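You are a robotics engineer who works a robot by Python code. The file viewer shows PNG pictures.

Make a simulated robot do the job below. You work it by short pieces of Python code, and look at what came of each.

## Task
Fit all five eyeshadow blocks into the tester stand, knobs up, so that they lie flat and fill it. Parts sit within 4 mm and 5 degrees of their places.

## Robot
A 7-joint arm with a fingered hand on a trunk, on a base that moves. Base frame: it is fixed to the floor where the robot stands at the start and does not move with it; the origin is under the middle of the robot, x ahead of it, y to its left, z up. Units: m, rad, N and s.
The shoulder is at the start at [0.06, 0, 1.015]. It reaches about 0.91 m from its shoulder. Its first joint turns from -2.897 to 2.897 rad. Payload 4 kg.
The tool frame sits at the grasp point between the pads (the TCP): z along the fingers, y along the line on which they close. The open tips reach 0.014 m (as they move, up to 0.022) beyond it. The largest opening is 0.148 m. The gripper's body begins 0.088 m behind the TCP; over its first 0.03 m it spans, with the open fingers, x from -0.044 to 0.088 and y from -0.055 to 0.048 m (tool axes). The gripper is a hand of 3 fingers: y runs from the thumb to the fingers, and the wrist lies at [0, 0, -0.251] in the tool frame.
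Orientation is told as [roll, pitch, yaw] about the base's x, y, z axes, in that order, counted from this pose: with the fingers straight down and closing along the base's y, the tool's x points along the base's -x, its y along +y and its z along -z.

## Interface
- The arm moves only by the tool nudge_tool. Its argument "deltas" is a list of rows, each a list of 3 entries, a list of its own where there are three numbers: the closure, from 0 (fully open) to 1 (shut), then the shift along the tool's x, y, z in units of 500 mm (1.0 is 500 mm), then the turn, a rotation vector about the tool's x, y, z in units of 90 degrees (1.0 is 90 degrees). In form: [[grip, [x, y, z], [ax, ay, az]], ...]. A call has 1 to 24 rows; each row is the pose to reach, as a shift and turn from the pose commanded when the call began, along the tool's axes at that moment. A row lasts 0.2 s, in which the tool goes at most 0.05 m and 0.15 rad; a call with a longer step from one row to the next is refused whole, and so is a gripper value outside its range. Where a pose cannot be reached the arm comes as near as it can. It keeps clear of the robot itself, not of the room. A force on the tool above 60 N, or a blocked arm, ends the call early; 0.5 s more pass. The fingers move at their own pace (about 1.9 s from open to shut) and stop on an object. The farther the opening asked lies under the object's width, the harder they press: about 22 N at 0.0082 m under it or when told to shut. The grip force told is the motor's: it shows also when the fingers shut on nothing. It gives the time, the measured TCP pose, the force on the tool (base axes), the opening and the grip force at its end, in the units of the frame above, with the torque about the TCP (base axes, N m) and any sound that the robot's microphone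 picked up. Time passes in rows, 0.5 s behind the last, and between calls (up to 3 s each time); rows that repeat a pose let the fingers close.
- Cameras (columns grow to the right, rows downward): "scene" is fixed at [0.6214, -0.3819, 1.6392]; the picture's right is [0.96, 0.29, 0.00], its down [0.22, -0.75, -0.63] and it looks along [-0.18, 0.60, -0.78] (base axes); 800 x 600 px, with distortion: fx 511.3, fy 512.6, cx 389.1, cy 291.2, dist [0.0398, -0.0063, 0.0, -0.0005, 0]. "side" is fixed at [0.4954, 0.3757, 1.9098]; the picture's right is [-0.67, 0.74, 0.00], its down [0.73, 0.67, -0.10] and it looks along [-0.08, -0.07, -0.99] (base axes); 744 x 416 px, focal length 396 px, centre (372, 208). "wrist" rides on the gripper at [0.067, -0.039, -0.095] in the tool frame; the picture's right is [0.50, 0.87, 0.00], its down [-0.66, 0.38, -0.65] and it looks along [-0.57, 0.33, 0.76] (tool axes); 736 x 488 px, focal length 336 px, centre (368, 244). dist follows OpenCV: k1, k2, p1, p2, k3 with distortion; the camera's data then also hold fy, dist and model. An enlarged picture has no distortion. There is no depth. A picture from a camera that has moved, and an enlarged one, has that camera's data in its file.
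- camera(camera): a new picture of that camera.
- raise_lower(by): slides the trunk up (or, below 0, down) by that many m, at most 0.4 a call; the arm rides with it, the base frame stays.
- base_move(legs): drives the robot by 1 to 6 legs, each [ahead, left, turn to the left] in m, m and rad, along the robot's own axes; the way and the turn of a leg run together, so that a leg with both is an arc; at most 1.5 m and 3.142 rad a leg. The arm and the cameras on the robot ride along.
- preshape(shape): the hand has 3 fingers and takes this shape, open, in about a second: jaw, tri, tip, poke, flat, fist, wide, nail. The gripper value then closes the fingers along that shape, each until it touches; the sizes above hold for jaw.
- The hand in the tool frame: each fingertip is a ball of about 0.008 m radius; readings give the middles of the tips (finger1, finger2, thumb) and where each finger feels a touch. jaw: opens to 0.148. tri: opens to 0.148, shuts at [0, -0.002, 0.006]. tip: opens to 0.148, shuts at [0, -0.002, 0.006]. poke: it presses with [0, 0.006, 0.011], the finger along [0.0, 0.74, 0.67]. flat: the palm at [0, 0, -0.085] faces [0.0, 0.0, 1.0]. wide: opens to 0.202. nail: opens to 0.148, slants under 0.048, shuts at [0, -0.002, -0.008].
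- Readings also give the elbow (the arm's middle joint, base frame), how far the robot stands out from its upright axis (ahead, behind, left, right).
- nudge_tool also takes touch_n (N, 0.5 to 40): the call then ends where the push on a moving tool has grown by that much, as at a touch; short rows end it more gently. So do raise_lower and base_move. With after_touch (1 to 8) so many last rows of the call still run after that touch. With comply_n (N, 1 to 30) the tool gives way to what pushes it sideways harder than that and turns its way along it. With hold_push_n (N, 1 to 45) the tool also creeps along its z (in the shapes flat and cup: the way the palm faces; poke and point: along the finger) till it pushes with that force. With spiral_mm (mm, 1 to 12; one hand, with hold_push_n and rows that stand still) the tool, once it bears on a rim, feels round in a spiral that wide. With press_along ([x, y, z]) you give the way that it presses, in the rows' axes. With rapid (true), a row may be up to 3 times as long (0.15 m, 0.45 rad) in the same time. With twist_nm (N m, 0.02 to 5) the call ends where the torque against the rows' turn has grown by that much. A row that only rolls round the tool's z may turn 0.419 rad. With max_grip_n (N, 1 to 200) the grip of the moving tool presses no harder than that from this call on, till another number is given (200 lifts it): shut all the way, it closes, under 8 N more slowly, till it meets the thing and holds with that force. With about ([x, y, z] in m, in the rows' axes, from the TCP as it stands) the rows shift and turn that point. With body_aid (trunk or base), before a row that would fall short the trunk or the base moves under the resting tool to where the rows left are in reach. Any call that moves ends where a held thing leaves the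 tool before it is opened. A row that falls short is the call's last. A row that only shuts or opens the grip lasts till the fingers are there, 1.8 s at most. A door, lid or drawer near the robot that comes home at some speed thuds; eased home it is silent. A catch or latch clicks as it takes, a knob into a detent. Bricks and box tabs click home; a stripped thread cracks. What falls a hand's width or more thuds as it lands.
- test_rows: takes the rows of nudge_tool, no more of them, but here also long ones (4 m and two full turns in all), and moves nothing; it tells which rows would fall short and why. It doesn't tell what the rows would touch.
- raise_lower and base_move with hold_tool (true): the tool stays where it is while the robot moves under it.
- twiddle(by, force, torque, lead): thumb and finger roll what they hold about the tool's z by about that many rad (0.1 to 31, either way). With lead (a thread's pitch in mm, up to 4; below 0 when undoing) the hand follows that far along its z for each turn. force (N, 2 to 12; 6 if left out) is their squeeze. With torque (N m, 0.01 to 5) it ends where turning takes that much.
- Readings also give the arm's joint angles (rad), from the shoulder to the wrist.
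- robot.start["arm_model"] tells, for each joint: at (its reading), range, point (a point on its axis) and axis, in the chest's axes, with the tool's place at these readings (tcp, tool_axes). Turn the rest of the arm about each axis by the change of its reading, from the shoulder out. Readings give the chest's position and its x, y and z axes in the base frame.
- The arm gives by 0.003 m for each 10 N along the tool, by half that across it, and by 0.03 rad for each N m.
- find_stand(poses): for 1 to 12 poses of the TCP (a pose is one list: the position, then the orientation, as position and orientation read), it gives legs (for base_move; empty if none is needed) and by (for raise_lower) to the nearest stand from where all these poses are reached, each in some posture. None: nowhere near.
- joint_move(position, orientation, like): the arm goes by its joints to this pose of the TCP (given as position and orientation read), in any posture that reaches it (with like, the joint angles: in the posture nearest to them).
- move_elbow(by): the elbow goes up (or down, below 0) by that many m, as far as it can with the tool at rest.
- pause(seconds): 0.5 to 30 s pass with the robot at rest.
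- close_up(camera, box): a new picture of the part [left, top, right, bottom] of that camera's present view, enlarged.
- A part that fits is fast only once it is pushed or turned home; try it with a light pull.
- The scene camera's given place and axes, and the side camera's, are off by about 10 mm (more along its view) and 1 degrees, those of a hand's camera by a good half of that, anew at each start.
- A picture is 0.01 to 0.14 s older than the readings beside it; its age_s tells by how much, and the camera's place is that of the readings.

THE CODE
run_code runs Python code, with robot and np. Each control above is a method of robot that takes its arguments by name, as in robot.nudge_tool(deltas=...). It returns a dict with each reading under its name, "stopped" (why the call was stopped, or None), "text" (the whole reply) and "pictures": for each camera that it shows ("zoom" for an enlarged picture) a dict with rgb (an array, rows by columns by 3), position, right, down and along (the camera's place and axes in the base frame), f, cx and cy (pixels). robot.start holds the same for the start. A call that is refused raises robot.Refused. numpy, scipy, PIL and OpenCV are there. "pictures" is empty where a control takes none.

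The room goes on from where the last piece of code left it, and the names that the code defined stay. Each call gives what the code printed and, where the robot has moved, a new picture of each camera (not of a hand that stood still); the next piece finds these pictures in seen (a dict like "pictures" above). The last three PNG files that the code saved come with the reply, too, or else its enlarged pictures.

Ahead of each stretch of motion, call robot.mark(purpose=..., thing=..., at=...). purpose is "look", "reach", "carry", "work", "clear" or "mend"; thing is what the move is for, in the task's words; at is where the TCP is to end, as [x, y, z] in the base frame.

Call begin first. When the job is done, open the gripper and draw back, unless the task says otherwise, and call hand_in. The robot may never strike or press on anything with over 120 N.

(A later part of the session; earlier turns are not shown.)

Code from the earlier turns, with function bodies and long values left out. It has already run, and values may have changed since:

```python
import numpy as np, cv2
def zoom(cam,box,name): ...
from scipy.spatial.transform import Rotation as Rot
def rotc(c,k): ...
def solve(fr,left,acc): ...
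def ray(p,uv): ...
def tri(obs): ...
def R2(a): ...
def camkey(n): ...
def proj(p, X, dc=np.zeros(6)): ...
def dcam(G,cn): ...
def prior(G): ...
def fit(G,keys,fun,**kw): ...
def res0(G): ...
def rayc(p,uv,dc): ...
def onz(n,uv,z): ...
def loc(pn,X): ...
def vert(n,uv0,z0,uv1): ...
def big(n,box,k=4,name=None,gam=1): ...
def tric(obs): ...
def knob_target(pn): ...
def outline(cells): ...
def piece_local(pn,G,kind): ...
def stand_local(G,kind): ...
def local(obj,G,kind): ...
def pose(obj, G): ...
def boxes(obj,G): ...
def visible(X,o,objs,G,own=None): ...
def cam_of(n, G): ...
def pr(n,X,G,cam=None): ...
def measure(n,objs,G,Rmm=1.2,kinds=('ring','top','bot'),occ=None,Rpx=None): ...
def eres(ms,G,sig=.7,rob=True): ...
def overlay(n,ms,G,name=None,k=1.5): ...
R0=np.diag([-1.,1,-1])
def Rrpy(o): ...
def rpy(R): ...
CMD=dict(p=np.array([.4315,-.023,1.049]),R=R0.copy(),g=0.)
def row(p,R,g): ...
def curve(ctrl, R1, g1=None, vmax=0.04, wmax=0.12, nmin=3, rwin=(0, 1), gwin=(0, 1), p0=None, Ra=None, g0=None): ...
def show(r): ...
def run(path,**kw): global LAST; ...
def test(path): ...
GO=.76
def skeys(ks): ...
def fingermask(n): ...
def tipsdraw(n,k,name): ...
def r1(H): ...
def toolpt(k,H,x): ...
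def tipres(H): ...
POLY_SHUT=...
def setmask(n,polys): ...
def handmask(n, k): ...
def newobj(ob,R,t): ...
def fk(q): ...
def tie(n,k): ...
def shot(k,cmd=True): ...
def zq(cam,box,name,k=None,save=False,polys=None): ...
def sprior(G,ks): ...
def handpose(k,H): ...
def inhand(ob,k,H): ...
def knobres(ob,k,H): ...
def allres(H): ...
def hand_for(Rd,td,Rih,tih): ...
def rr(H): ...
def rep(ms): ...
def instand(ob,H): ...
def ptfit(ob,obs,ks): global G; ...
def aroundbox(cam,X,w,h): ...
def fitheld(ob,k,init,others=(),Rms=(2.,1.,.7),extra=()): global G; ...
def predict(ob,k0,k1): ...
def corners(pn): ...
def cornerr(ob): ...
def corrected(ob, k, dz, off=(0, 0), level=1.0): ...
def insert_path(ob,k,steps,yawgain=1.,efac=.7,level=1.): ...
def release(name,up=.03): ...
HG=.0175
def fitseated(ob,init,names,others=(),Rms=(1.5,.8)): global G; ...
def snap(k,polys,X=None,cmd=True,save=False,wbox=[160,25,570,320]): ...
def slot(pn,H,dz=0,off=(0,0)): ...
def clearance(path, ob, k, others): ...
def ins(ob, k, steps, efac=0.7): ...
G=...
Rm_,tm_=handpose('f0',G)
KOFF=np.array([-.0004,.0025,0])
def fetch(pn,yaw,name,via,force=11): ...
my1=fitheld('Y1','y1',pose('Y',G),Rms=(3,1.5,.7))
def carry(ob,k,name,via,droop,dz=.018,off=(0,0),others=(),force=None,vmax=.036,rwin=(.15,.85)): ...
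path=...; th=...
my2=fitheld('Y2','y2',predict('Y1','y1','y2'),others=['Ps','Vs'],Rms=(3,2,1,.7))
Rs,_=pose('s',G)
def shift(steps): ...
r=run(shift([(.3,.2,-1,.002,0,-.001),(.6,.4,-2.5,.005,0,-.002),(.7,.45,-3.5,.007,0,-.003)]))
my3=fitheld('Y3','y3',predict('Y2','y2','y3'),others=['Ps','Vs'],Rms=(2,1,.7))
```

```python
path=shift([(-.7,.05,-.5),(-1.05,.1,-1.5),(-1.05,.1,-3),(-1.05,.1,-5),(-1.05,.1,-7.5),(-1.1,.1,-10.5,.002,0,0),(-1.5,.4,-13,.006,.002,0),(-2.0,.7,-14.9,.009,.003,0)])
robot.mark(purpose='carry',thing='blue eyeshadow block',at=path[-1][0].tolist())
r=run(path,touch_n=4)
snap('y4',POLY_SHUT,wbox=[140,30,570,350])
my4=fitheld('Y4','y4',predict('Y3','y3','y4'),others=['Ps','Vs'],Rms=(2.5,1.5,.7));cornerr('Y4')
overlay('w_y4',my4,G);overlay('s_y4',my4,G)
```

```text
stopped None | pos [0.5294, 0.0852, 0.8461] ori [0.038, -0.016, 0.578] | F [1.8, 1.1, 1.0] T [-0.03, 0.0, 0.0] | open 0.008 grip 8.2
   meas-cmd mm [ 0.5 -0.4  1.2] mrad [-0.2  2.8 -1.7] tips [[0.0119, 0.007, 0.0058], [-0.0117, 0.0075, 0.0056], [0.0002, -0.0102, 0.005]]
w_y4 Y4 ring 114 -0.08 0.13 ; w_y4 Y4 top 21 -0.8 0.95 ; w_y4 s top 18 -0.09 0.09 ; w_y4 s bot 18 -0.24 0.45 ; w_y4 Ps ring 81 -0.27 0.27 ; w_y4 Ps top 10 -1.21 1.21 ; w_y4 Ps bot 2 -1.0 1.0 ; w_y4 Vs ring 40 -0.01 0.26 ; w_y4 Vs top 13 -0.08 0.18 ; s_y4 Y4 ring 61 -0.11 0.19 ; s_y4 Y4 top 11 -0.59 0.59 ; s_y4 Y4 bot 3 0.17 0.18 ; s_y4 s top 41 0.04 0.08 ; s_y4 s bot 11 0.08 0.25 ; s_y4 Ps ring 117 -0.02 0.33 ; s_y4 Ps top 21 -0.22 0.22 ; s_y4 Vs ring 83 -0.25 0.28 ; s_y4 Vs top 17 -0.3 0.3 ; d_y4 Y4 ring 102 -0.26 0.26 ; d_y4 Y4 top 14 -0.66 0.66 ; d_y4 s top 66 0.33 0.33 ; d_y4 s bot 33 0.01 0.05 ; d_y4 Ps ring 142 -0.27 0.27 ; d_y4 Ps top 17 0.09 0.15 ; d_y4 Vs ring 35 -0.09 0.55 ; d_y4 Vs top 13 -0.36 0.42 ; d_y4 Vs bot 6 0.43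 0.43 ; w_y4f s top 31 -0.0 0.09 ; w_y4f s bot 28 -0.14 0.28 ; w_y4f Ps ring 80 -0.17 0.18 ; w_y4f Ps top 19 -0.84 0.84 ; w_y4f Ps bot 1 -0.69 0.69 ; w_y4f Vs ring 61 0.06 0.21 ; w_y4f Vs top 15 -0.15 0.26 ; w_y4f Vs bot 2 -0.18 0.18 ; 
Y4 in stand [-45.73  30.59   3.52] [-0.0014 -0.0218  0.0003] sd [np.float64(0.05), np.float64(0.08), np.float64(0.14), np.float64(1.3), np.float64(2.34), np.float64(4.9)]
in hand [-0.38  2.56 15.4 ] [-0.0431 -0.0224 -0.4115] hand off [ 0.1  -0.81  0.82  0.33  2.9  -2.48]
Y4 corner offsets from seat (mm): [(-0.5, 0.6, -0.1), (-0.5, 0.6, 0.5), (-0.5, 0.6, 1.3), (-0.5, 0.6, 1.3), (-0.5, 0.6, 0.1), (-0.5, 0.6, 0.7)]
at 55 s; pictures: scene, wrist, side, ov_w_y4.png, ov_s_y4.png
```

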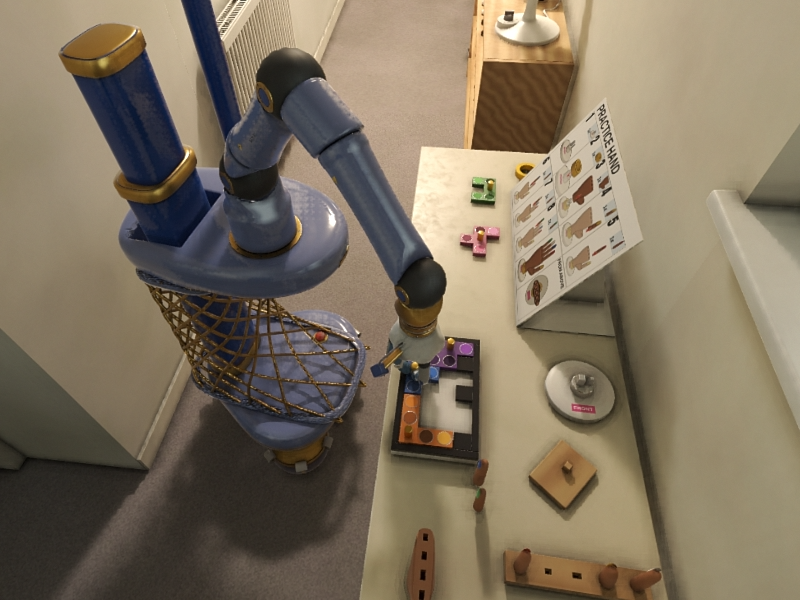

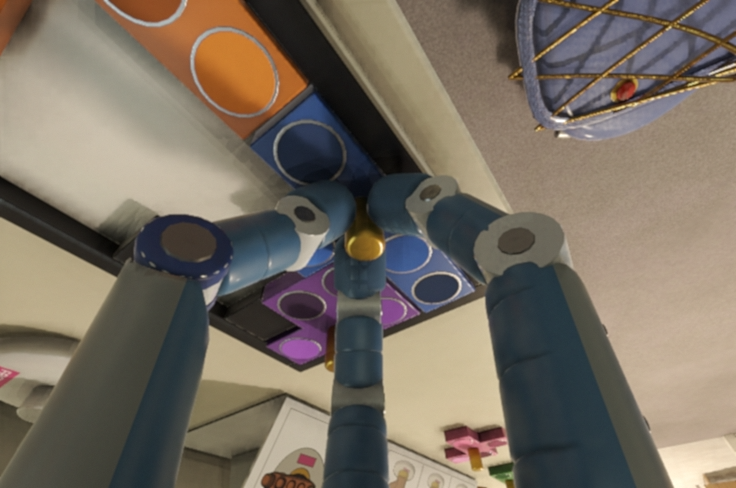

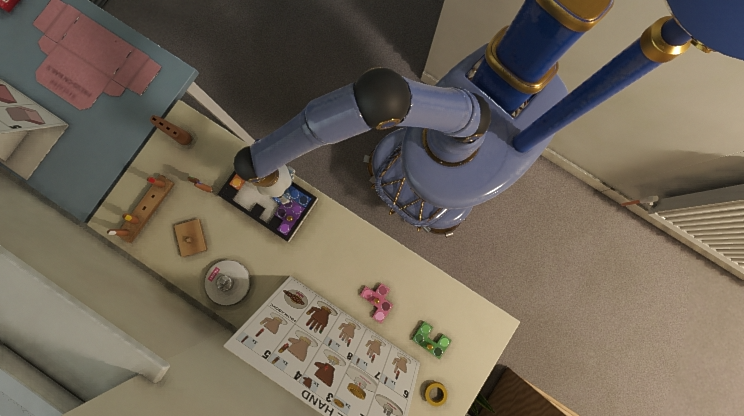

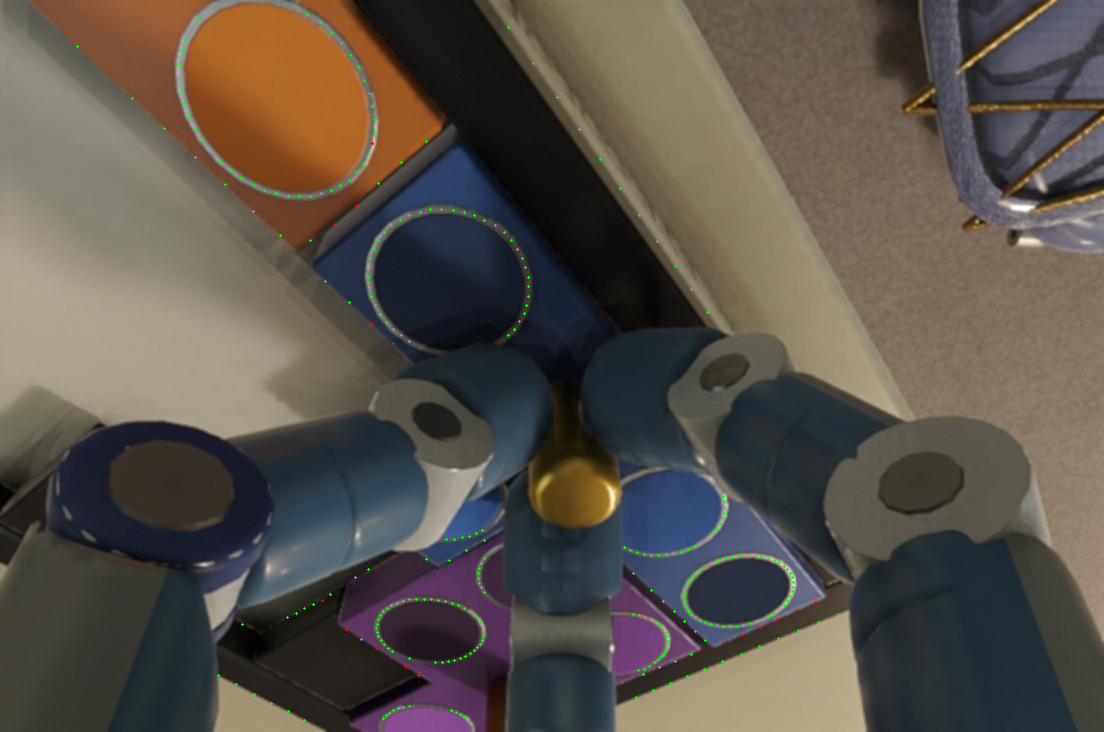

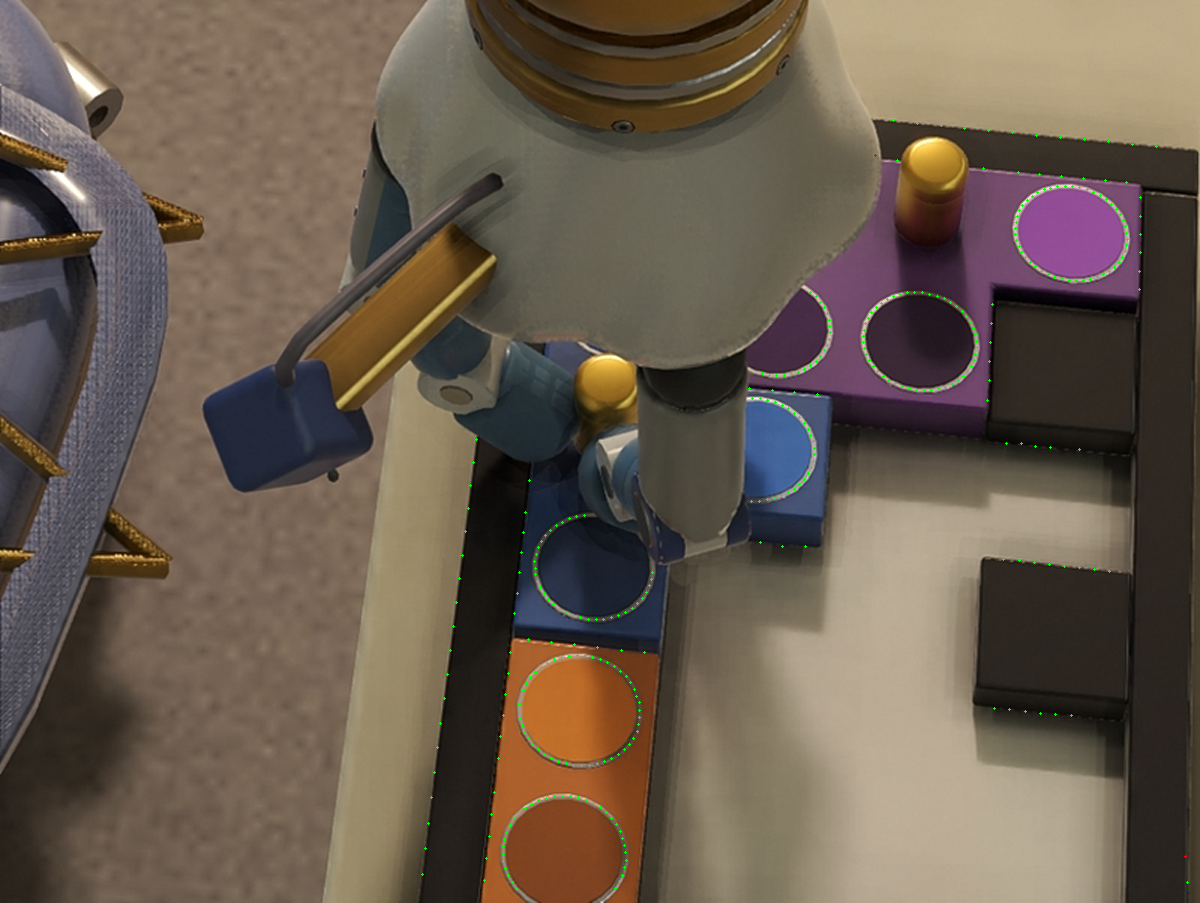

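```python
release('blue eyeshadow block',.032)
HG=.018
r=fetch('F',.5,'pink eyeshadow block',[CMD['p']+[.005,.08,.03]],force=9);print(r['text'])
snap('f1',POLY_SHUT,wbox=[140,30,570,350])
mf1=fitheld('F1','f1',pose('F',G),Rms=(3,1.5,.7))
def survey(k,objs):
    zq('scene',[380,325,512,424],'s_%sA'%k,k);zq('scene',[378,375,510,474],'s_%sB'%k,k)
    zq('side',[205,143,329,213],'d_%sA'%k,k);zq('side',[205,178,329,248],'d_%sB'%k,k)
    names=['s_%sA'%k,'s_%sB'%k,'d_%sA'%k,'d_%sB'%k];out=[]
    for ob in objs:
        init=pose(ob,G) if ob+'x' in G else slot(ob[0],G)
        out+=fitseated(ob,init,names,[o for o in objs if o!=ob and o+'x' in G])
    return out
ms=survey('f1',['Ps','Vs','Ys'])
overlay('w_f1',mf1,G);overlay('s_f1A',ms,G);overlay('d_f1A',ms,G)
```

```text
stopped None | pos [0.5282, 0.085, 0.8782] ori [0.037, -0.015, 0.575] | F [0.0, -0.4, 0.3] T [-0.01, 0.02, -0.01] | open 0.0356 grip 0.0
   meas-cmd mm [-0.7 -0.6  1.3] mrad [-1.6  3.1 -4.7] tips [[0.0224, 0.0135, 0.0059], [-0.0224, 0.0131, 0.0061], [-0.0001, -0.0263, 0.005]]
16 [[0.529, 0.089, 0.878], [0.53, 0.101, 0.882], [0.532, 0.12, 0.886], [0.535, 0.147, 0.89], [0.54, 0.183, 0.894], [0.545, 0.22, 0.897], [0.55, 0.258, 0.899], [0.555, 0.296, 0.899], [0.561, 0.334, 0.898], [0.567, 0.372, 0.895], [0.572, 0.409, 0.889], [0.577, 0.443, 0.879], [0.581, 0.465, 0.863], [0.582, 0.473, 0.845], [0.582, 0.474, 0.834], [0.582, 0.474, 0.83]]
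every row is in reach
fingertips at the last pose, as now bent (base frame): [[0.557, 0.475, 0.825], [0.596, 0.496, 0.824], [0.595, 0.451, 0.825]]
stopped None | pos [0.5822, 0.4745, 0.8306] ori [0.003, 0.001, 0.496] | F [0.0, 0.4, 0.0] T [0.03, 0.01, 0.03] | open 0.0089 grip 8.7
   meas-cmd mm [0.2 0.2 1. ] mrad [ 2.2  2.3 -4. ] tips [[0.0111, 0.0061, 0.0064], [-0.0105, 0.0061, 0.0055], [0.0004, -0.0123, 0.0062]]
clock: 62.1
position: [0.5822, 0.4745, 0.8306]
orientation: [0.003, 0.001, 0.496]
contact_force: [0.0, 0.4, 0.0]
mean force: [0.25, 0.15, 0.21]
torque: [0.03, 0.01, 0.03]
opening: 0.0089
grasp_force: 8.7
shape: jaw
fingertips: [[0.0111, 0.0061, 0.0064], [-0.0105, 0.0061, 0.0055], [0.0004, -0.0123, 0.0062]]
touch: [[0.0059, 0.0028, 0.006], [-0.006, 0.0039, 0.0053], [-0.0005, -0.0066, 0.006]]
joint angles: [-0.234, 0.602, 0.093, 1.71, -0.066, 0.833, -1.717]
elbow: [0.3342, 0.3871, 1.2715]
joints allow a turn about the tool's z of: [5.585, -1.92]
trunk travel left (down, up): [-0.45, 0.14]
robot x, y, heading: [0.0568, 0.3281, 0.002]
stands out: [0.576, 0.316, 0.339, 0.314]
chest position: [0.06, 0.3308, 1.0142]
chest axes: [[1.0, -0.003, -0.0001], [0.003, 1.0, -0.0001], [0.0001, 0.0001, 1.0]]
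w_f1 F1 ring 55 -0.04 0.21 ; w_f1 F1 top 14 1.1 1.1 ; w_f1 F1 bot 11 0.17 0.21 ; s_f1 F1 ring 91 0.05 0.16 ; s_f1 F1 top 19 -0.11 0.37 ; s_f1 F1 bot 8 -0.5 0.59 ; 
F1 in stand [ 69.99 402.88 -14.31] [-0.0013  0.0038  0.0109] sd [np.float64(0.1), np.float64(0.4), np.float64(0.38), np.float64(2.94), np.float64(3.28), np.float64(4.95)]
in hand [-0.09  0.23 17.21] [-0.0038  0.002  -0.3207] hand off [-1.09 -0.56  0.2   2.14  2.21 -3.6 ]
Ps in stand [15.69 90.41  3.24] [-0.0013 -0.0013  0.0005] sd [0.05, 0.05, 0.11, 1.58, 4.19, 3.65]
Ps corner offsets from seat (mm): [(0.7, 0.4, 0.0), (0.7, 0.4, -0.0), (0.7, 0.4, 0.1), (0.7, 0.4, 0.1), (0.7, 0.4, 0.1)]
Vs in stand [-45.63 -90.65   3.17] [-0.0029  0.0009 -0.0005] sd [0.05, 0.06, 0.22, 1.07, 4.67, 4.61]
Vs corner offsets from seat (mm): [(-0.6, -0.7, 0.0), (-0.6, -0.7, -0.1), (-0.6, -0.7, -0.1), (-0.6, -0.7, -0.2), (-0.6, -0.7, -0.3)]
Ys in stand [-45.67  30.67   3.14] [-0.0006  0.0022  0.0004] sd [0.03, 0.04, 0.09, 0.9, 2.19, 4.74]
Ys corner offsets from seat (mm): [(-0.7, 0.7, -0.1), (-0.7, 0.7, -0.1), (-0.7, 0.7, -0.2), (-0.7, 0.7, -0.2), (-0.7, 0.7, -0.0), (-0.7, 0.7, -0.1)]
at 62 s; pictures: scene, wrist, side, ov_w_f1.png, ov_s_f1A.png, ov_d_f1A.png
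```

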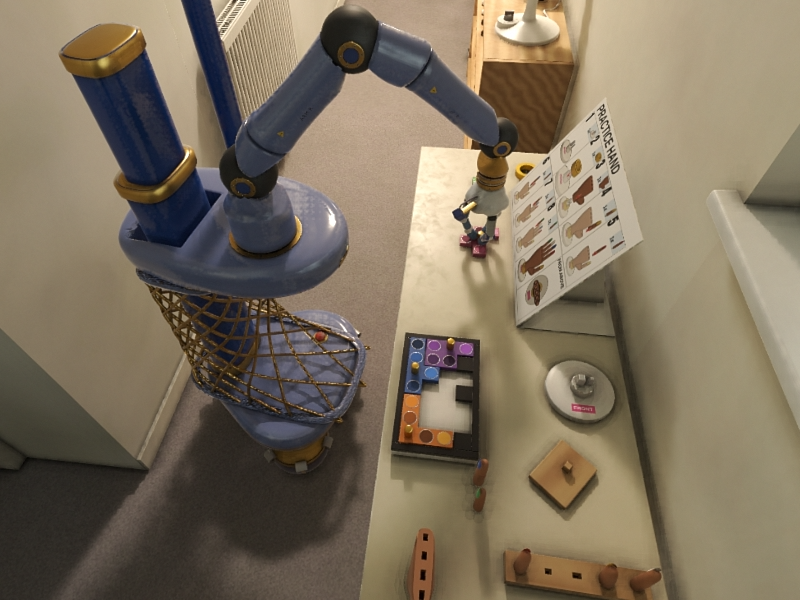

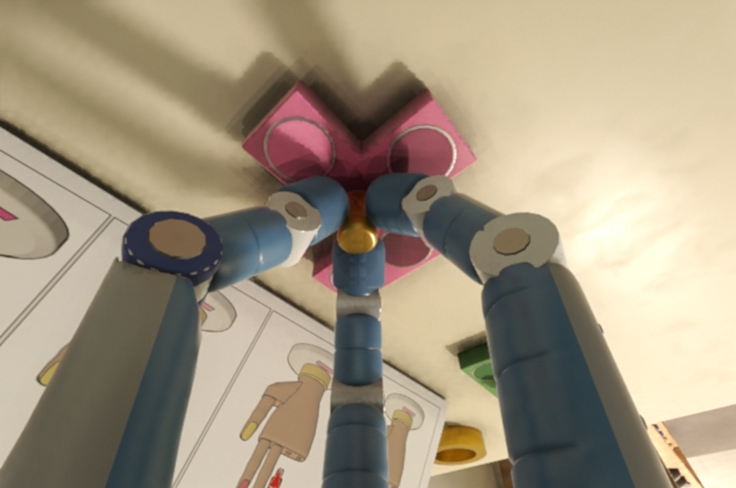

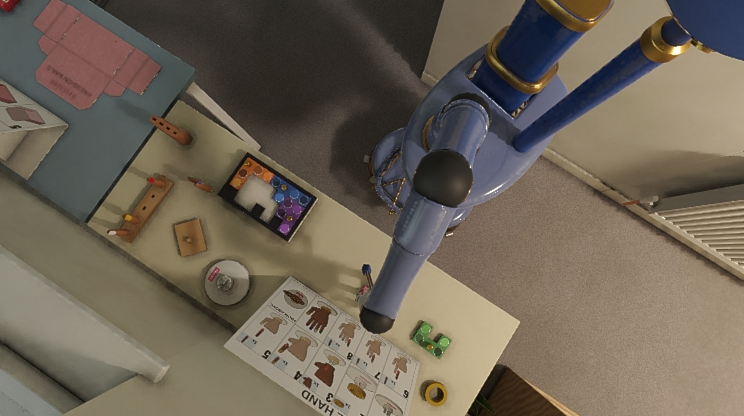

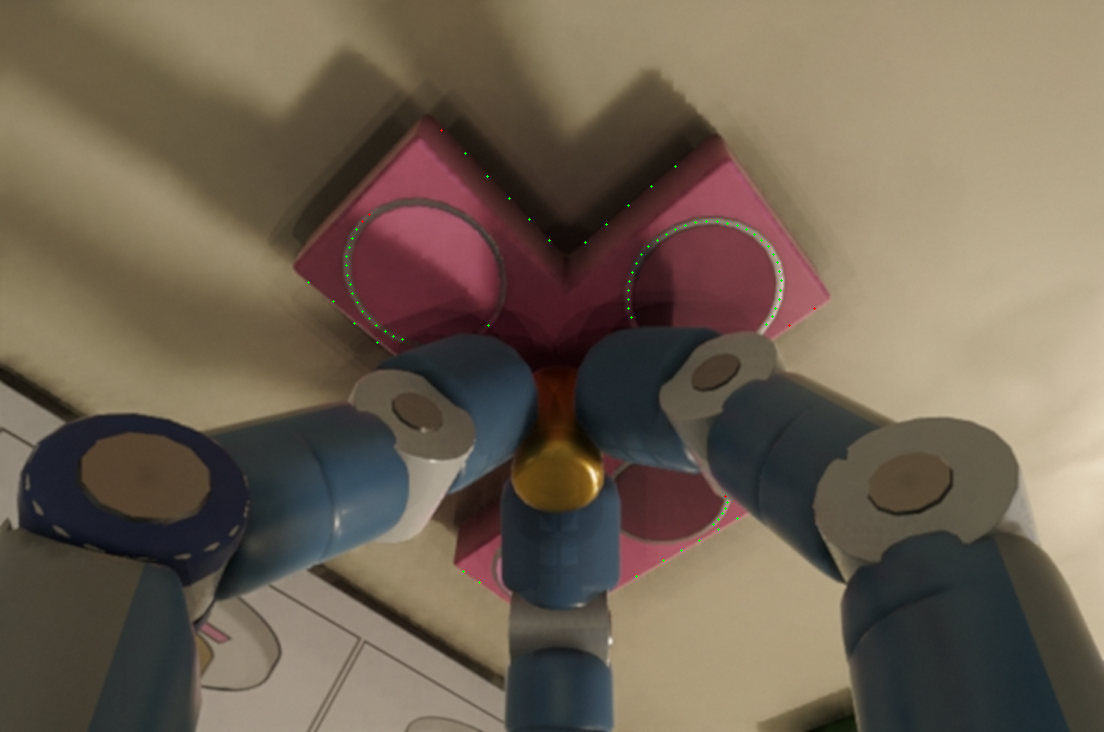

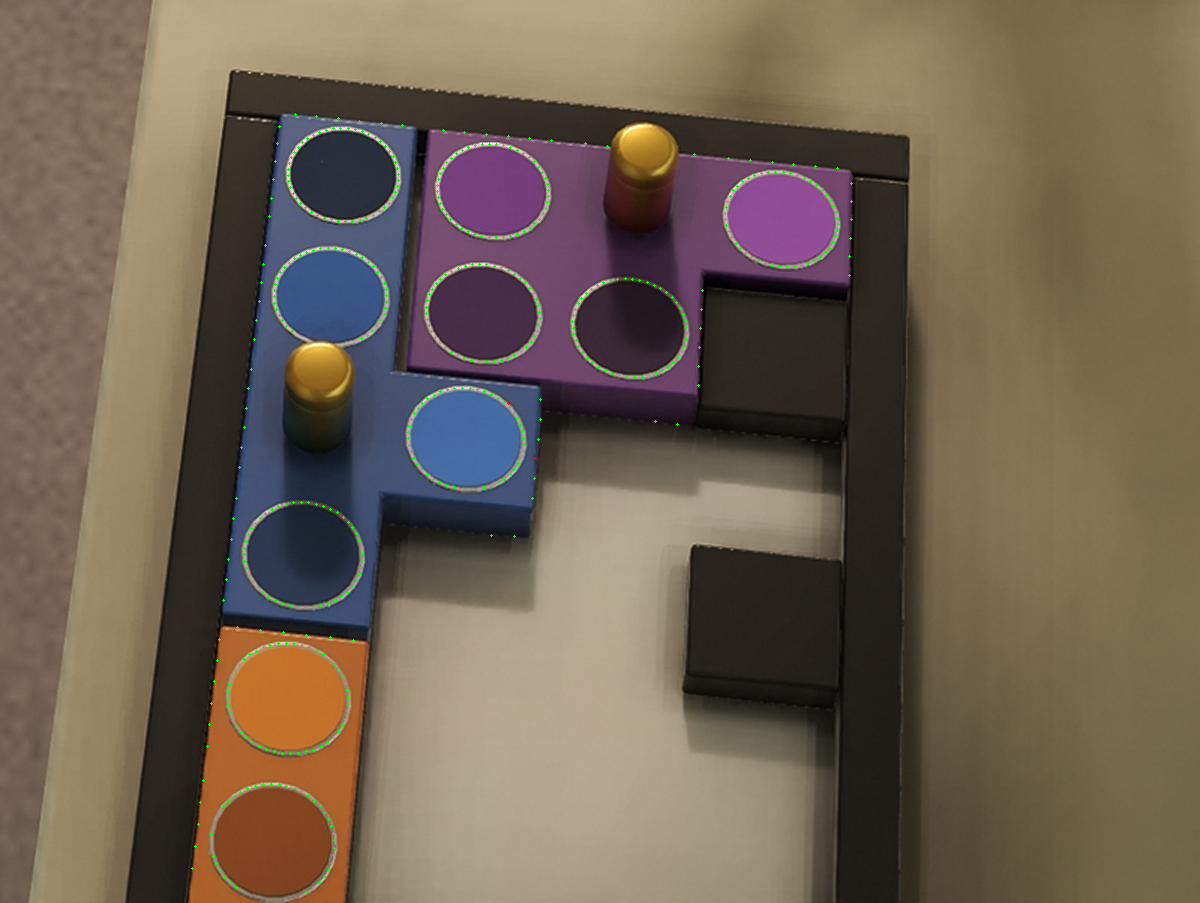

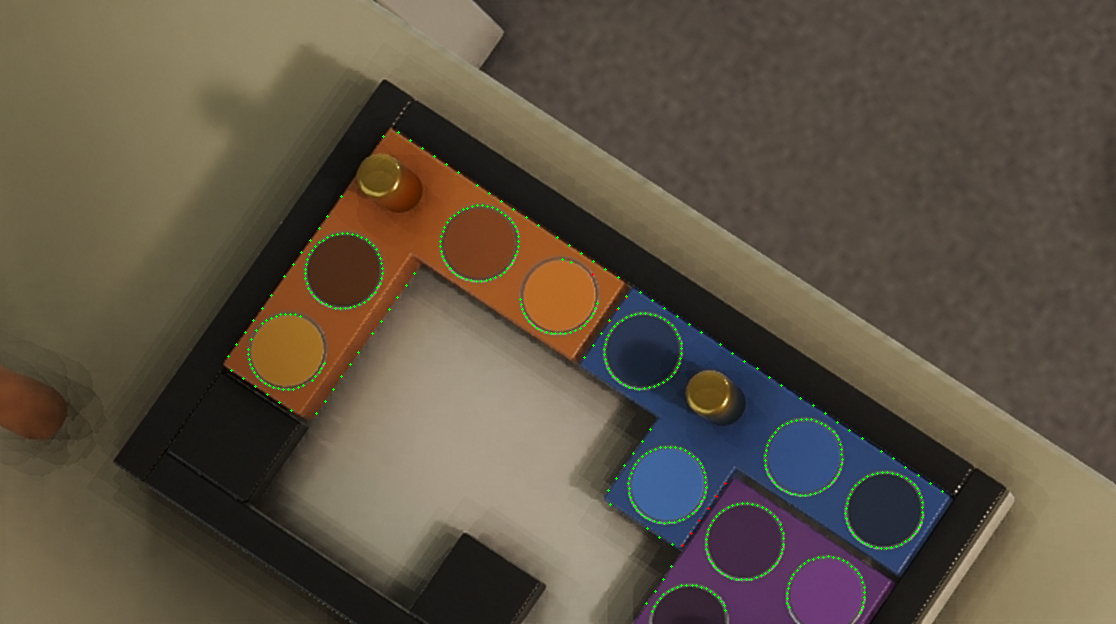

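```python
path,th=carry('F1','f1','pink eyeshadow block',[np.array([.585,.22,.93]),np.array([.59,.12,.93])],(-.015,.002),dz=.017,off=(-.0003,0),others=['Ps','Vs','Ys'],vmax=.034)
assert len(path)<=24
robot.mark(purpose='carry',thing='pink eyeshadow block',at=(th-[0,0,.017]).tolist())
r=run(path)
snap('f2',POLY_SHUT,wbox=[140,30,570,350])
mf2=fitheld('F2','f2',predict('F1','f1','f2'),others=['Ps','Vs','Ys'],Rms=(3,2,1,.7));cornerr('F2');print((corners('F')[:,:2]*1000).round(0).tolist())
overlay('w_f2',mf2,G);overlay('s_f2',mf2,G);overlay('d_f2',mf2,G)
```

```text
20 [0.59247538 0.06698501 0.86429151] [ 0.01360511 -0.00662596  0.48542572] [[0.582, 0.474, 0.832], [0.582, 0.473, 0.841], [0.582, 0.469, 0.854], [0.582, 0.457, 0.869], [0.582, 0.436, 0.883], [0.583, 0.407, 0.894], [0.584, 0.375, 0.903], [0.584, 0.342, 0.909], [0.585, 0.308, 0.914], [0.586, 0.275, 0.918], [0.587, 0.242, 0.92], [0.588, 0.208, 0.921], [0.589, 0.174, 0.921], [0.59, 0.141, 0.919], [0.591, 0.111, 0.912], [0.592, 0.088, 0.902], [0.592, 0.074, 0.888], [0.592, 0.069, 0.875], [0.592, 0.067, 0.867], [0.592, 0.067, 0.864]]
[(0.804, 9.0), (0.812, 9.0), (0.825, 9.0), (0.84, 9.0), (0.854, 9.0), (0.865, 9.0), (0.874, 9.0), (0.881, 9.0), (0.886, 9.0), (0.889, 9.0), (0.891, 9.0), (0.893, 0.039), (0.892, 0.039), (0.89, 0.037), (0.883, 0.031), (0.873, 0.02), (0.859, 0.007), (0.846, 9.0), (0.838, 9.0), (0.835, 9.0)]
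every row is in reach
fingertips at the last pose, as now bent (base frame): [[0.58, 0.067, 0.86], [0.6, 0.077, 0.86], [0.599, 0.056, 0.859]]
stopped None | pos [0.5939, 0.0677, 0.8649] ori [0.014, -0.002, 0.482] | F [-0.5, 0.2, -0.2] T [-0.03, 0.0, 0.01] | open 0.0093 grip 9.1
   meas-cmd mm [1.4 0.7 0.6] mrad [-1.8  4.3 -3.4] tips [[0.0111, 0.0061, 0.0064], [-0.0105, 0.0061, 0.0055], [-0.0002, -0.0125, 0.0047]]
w_f2 F2 ring 69 -0.3 0.36 ; w_f2 F2 top 14 -0.84 0.99 ; w_f2 F2 bot 14 -0.51 0.51 ; w_f2 s top 23 -0.07 0.17 ; w_f2 s bot 13 -0.04 0.09 ; w_f2 Ps ring 50 -0.31 0.42 ; w_f2 Ps top 15 -0.42 0.42 ; w_f2 Vs ring 12 -0.39 0.39 ; w_f2 Vs top 9 -0.14 0.14 ; w_f2 Vs bot 2 -0.24 0.24 ; w_f2 Ys ring 89 0.06 0.31 ; w_f2 Ys top 22 -1.2 1.27 ; s_f2 F2 ring 74 -0.2 0.25 ; s_f2 F2 top 10 -0.09 0.11 ; s_f2 F2 bot 13 -0.17 0.2 ; s_f2 s top 72 0.0 0.11 ; s_f2 s bot 7 0.1 0.16 ; s_f2 Vs ring 132 -0.16 0.21 ; s_f2 Vs top 35 -0.22 0.28 ; s_f2 Ys ring 82 0.08 0.17 ; s_f2 Ys top 24 -0.07 0.18 ; d_f2 F2 ring 58 -0.41 0.55 ; d_f2 F2 top 5 0.04 0.1 ; d_f2 F2 bot 18 0.0 0.04 ; d_f2 s top 50 0.44 0.44 ; d_f2 s bot 24 0.08 0.08 ; d_f2 Ps ring 189 -0.22 0.23 ; d_f2 Ps top 24 0.13 0.13 ; d_f2 Vs ring 6 -0.47 0.5 ; d_f2 Vs top 2 0.13 0.85 ; d_f2 Ys ring 173 -0.26 0.26 ; d_f2 Ys top 34 -0.56 0.59 ; w_f2f s top 39 0.09 0.19 ; w_f2f s bot 13 0.12 0.12 ; w_f2f Ps ring 44 0.03 0.19 ; w_f2f Ps top 15 -0.38 0.38 ; w_f2f Vs ring 38 -0.4 0.52 ; w_f2f Vs top 15 -0.38 0.4 ; w_f2f Vs bot 4 -0.18 0.18 ; w_f2f Ys ring 101 0.13 0.2 ; w_f2f Ys top 35 -0.66 1.06 ; 
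F2 in stand [15.4  -1.   20.39] [-0.0123  0.0024  0.0015] sd [np.float64(0.06), np.float64(0.09), np.float64(0.16), np.float64(2.0), np.float64(4.4), np.float64(5.26)]
in hand [-0.34 -0.06 17.07] [-2.800e-02 -2.000e-04 -3.157e-01] hand off [ 0.58 -0.73  0.05 -0.01  4.74 -3.45]
F2 corner offsets from seat (mm): [(0.3, -1.2, 16.7), (0.3, -1.1, 16.9), (0.3, -1.1, 16.5), (0.4, -1.2, 17.5), (0.4, -1.2, 17.1), (0.4, -1.2, 17.8), (0.4, -1.1, 17.7)]
[[-14.0, 44.0], [44.0, 15.0], [44.0, 44.0], [-44.0, -14.0], [-44.0, 14.0], [-14.0, -44.0], [14.0, -44.0]]
at 66 s; pictures: scene, wrist, side, ov_w_f2.png, ov_s_f2.png, ov_d_f2.png
```

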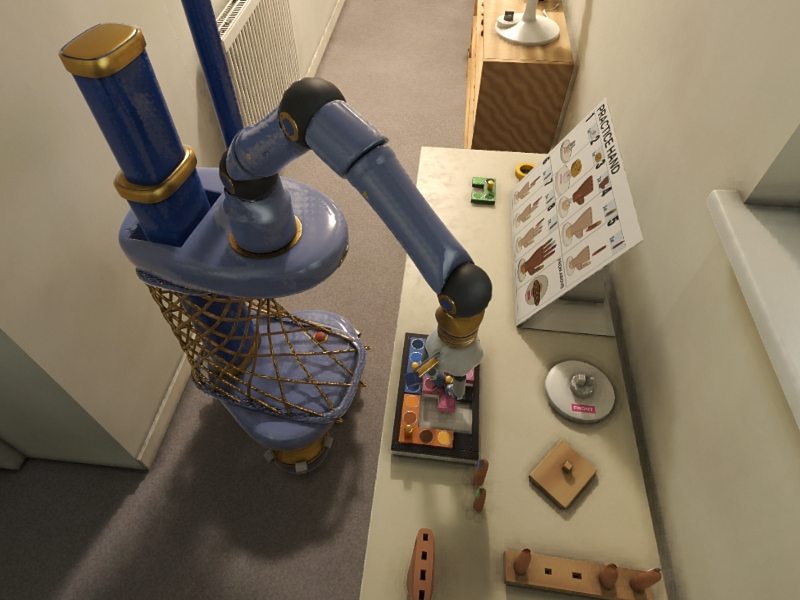

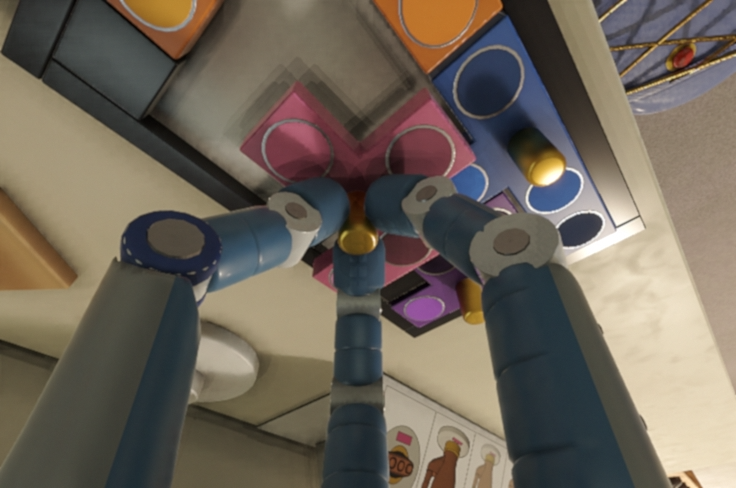

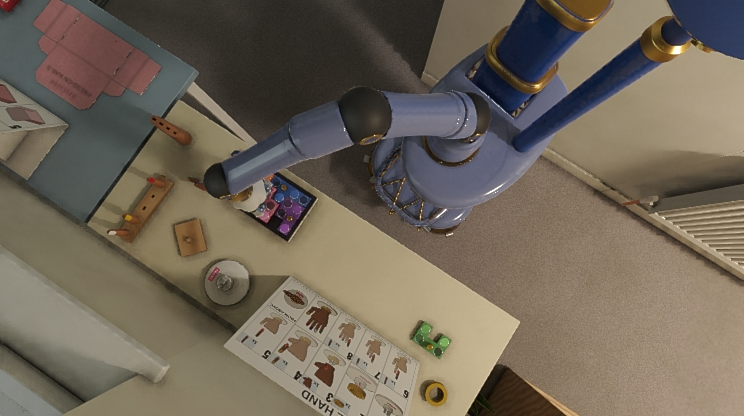

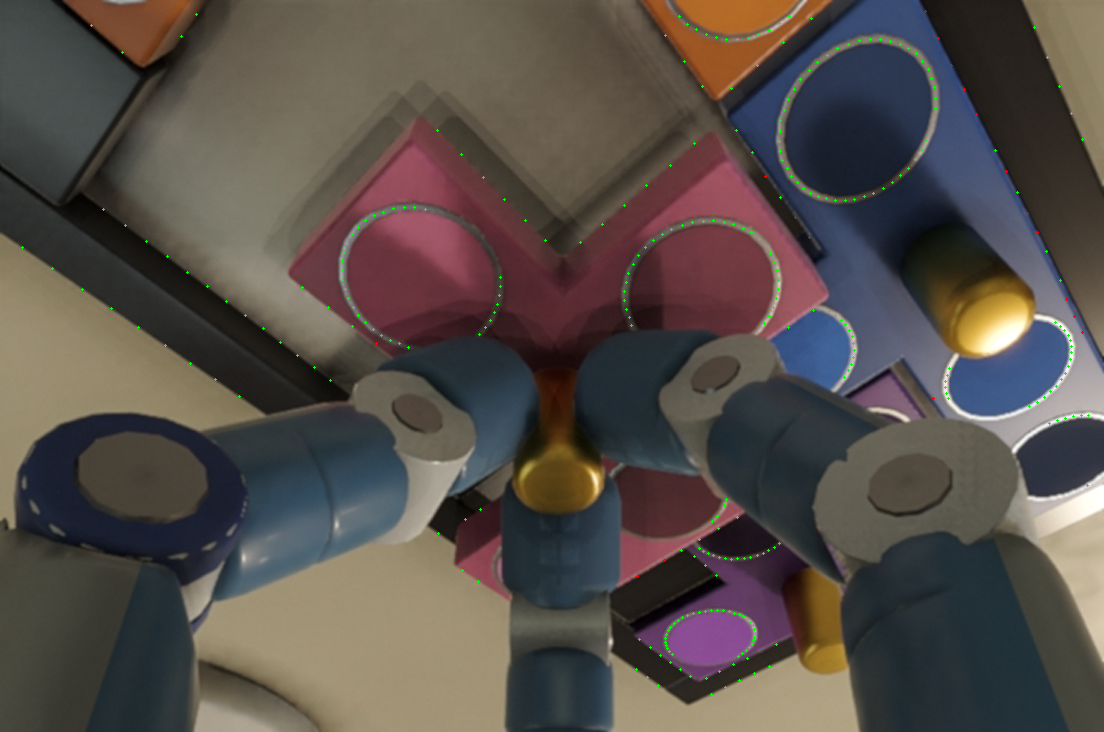

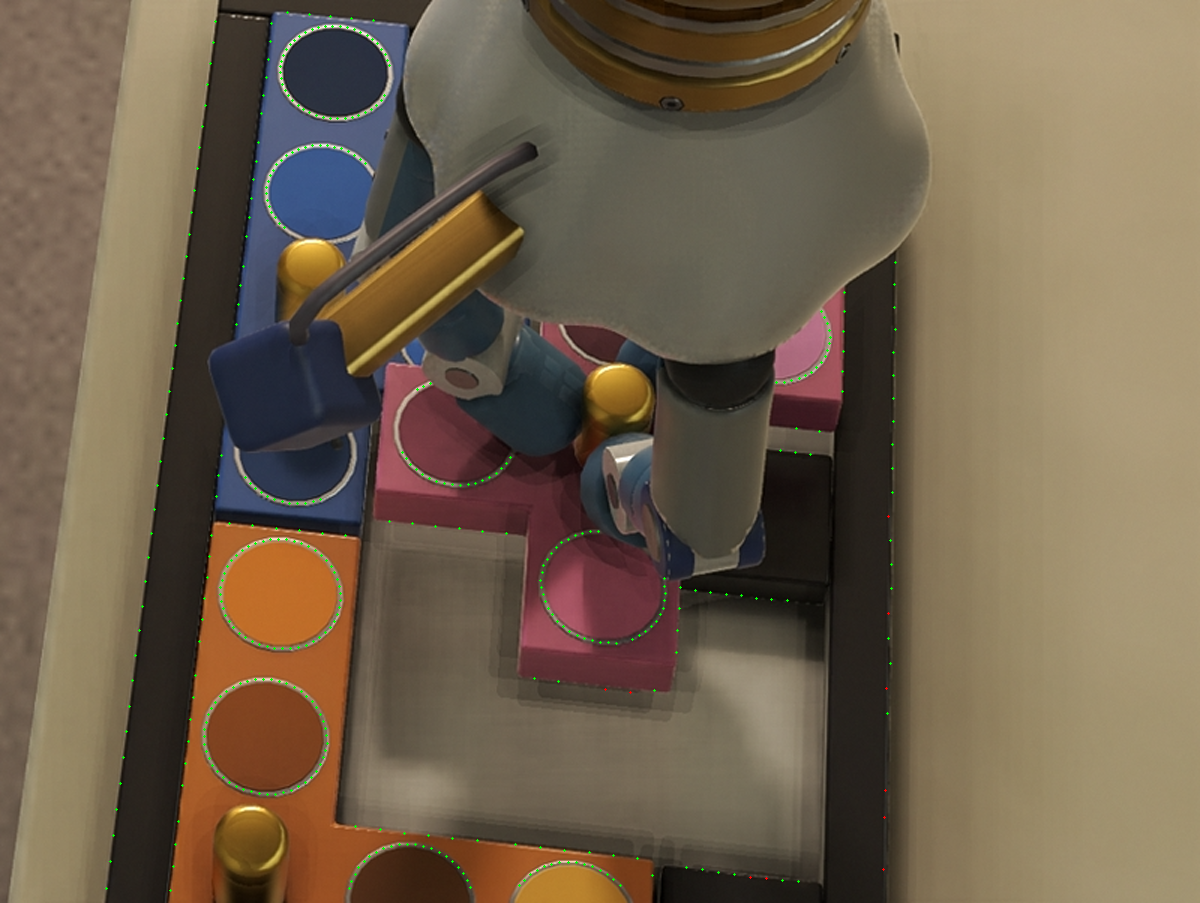

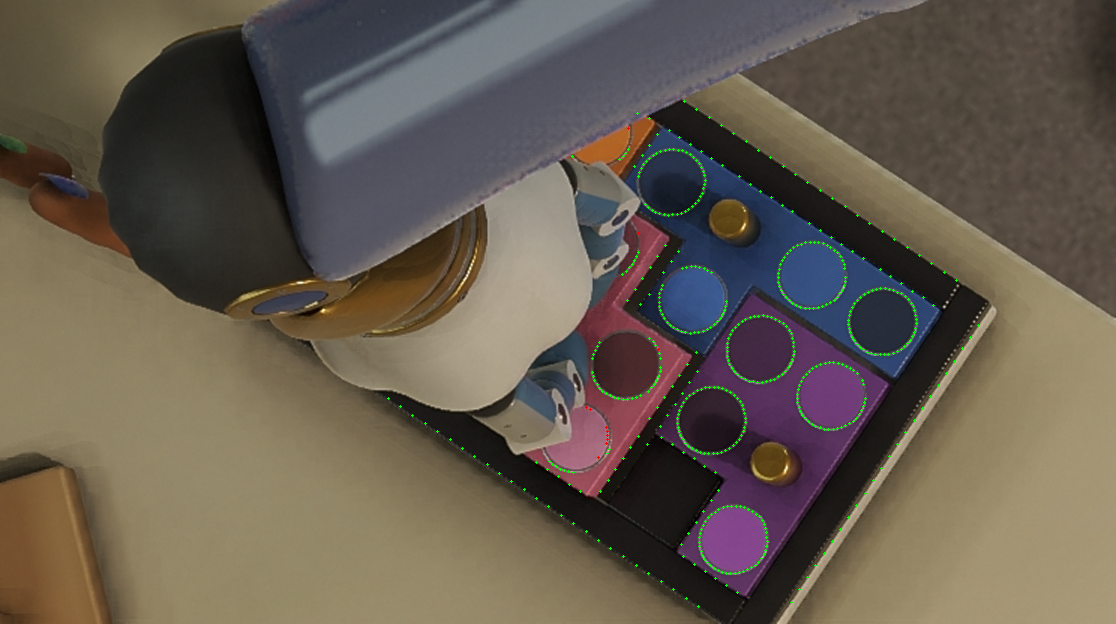

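```python
r=run(shift([(-.3,.5,-1),(-.55,1.0,-2.2),(-.6,1.15,-3.2)]))
snap('f3',POLY_SHUT,wbox=[140,30,570,350])
def rep(ms):
    e=eres(ms,G,rob=False);print(len(e),'pts, median residual px',np.median(abs(e)).round(2))
mf3=fitheld('F3','f3',predict('F2','f2','f3'),others=['Ps','Vs','Ys'],Rms=(2,1,.7));cornerr('F3')
overlay('w_f3',mf3,G)
```

```text
stopped None | pos [0.5916, 0.0665, 0.8618] ori [0.013, -0.002, 0.482] | F [0.3, -0.2, -0.7] T [0.01, 0.01, 0.0] | open 0.0093 grip 8.4
   meas-cmd mm [-0.1 -1.5  0.7] mrad [-2.7  3.8 -3.4] tips [[0.0111, 0.0061, 0.0064], [-0.0105, 0.0061, 0.0055], [-0.0002, -0.0125, 0.0047]]
1649 pts, median residual px 0.26
F3 in stand [14.2  -0.04 17.13] [-0.0135  0.0017  0.0012] sd [np.float64(0.06), np.float64(0.09), np.float64(0.16), np.float64(2.0), np.float64(4.67), np.float64(5.4)]
in hand [-0.34 -0.05 17.1 ] [-0.0289 -0.0006 -0.3156] hand off [ 0.01 -1.01  0.02 -0.35  4.33 -3.82]
F3 corner offsets from seat (mm): [(-0.9, -0.2, 13.3), (-0.8, -0.1, 13.6), (-0.9, -0.1, 13.2), (-0.8, -0.2, 14.2), (-0.8, -0.3, 13.8), (-0.8, -0.2, 14.6), (-0.8, -0.2, 14.5)]
at 67 s; pictures: scene, wrist, side, ov_w_f3.png
```

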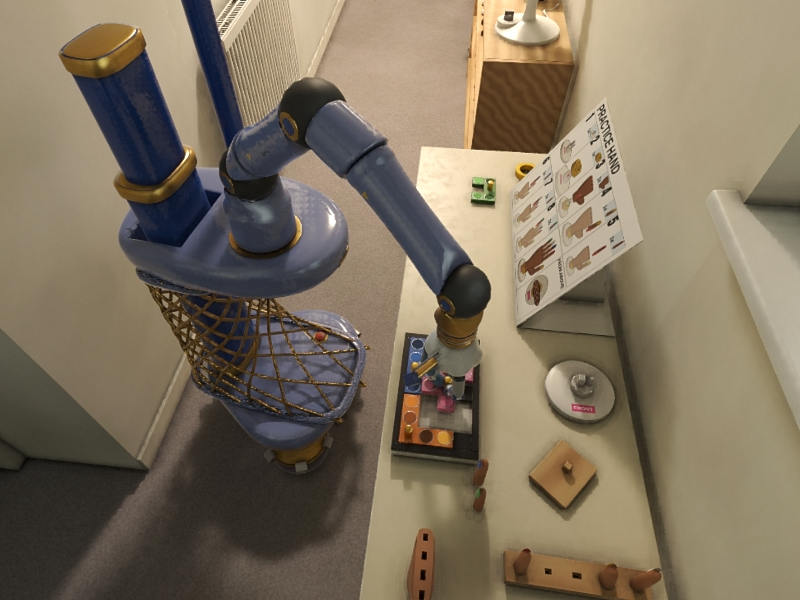

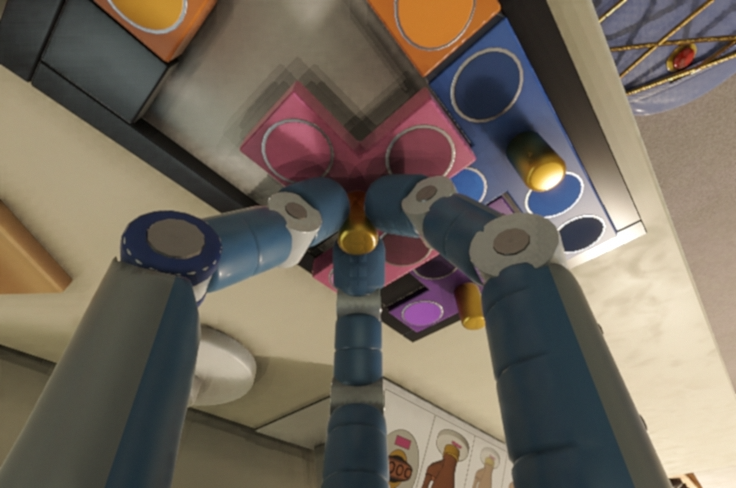

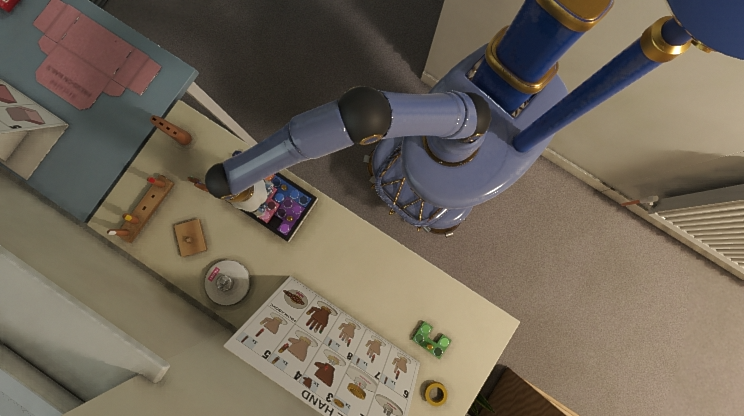

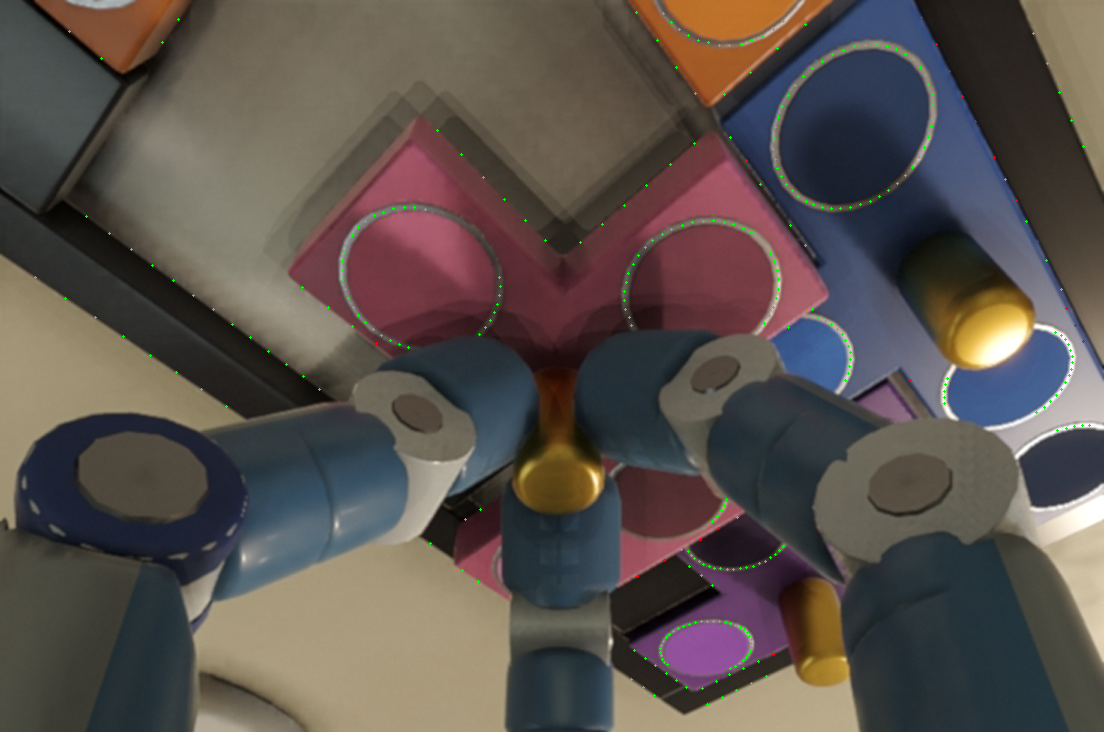

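```python
path=shift([(.2,.1,-.8),(.35,.15,-2.2),(.35,.15,-4),(.35,.15,-6),(.35,.15,-8.5),(.35,.3,-11,.003,0,0),(.4,.5,-13,.008,0,0),(.4,.6,-14.1,.011,0,0)])
robot.mark(purpose='carry',thing='pink eyeshadow block',at=path[-1][0].tolist())
r=run(path,touch_n=4)
snap('f4',POLY_SHUT,wbox=[140,30,570,350])
mf4=fitheld('F4','f4',predict('F3','f3','f4'),others=['Ps','Vs','Ys'],Rms=(2.5,1.5,.7));cornerr('F4')
overlay('w_f4',mf4,G);overlay('s_f4',mf4,G)
```

```text
stopped None | pos [0.5944, 0.0671, 0.8481] ori [0.023, -0.005, 0.482] | F [0.0, -0.3, 0.4] T [0.0, -0.01, -0.01] | open 0.0099 grip 9.0
   meas-cmd mm [ 2.4 -1.6  1.1] mrad [-3.3  4.  -3.3] tips [[0.0094, 0.0061, 0.0063], [-0.0104, 0.0069, 0.0057], [-0.0002, -0.0125, 0.0047]]
1608 pts, median residual px 0.29
F4 in stand [14.98  1.09  3.82] [-0.0152 -0.0047 -0.0065] sd [np.float64(0.06), np.float64(0.09), np.float64(0.18), np.float64(2.09), np.float64(5.05), np.float64(5.76)]
in hand [-0.26  0.08 16.82] [-0.0399 -0.0076 -0.3236] hand off [ 0.47 -0.66  0.53 -2.07  4.64 -3.37]
F4 corner offsets from seat (mm): [(0.3, 1.0, -0.1), (0.1, 0.6, 0.6), (0.3, 0.6, 0.2), (-0.1, 1.2, 0.6), (0.1, 1.2, 0.2), (-0.3, 1.0, 1.2), (-0.3, 0.8, 1.4)]
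at 69 s; pictures: scene, wrist, side, ov_w_f4.png, ov_s_f4.png
```

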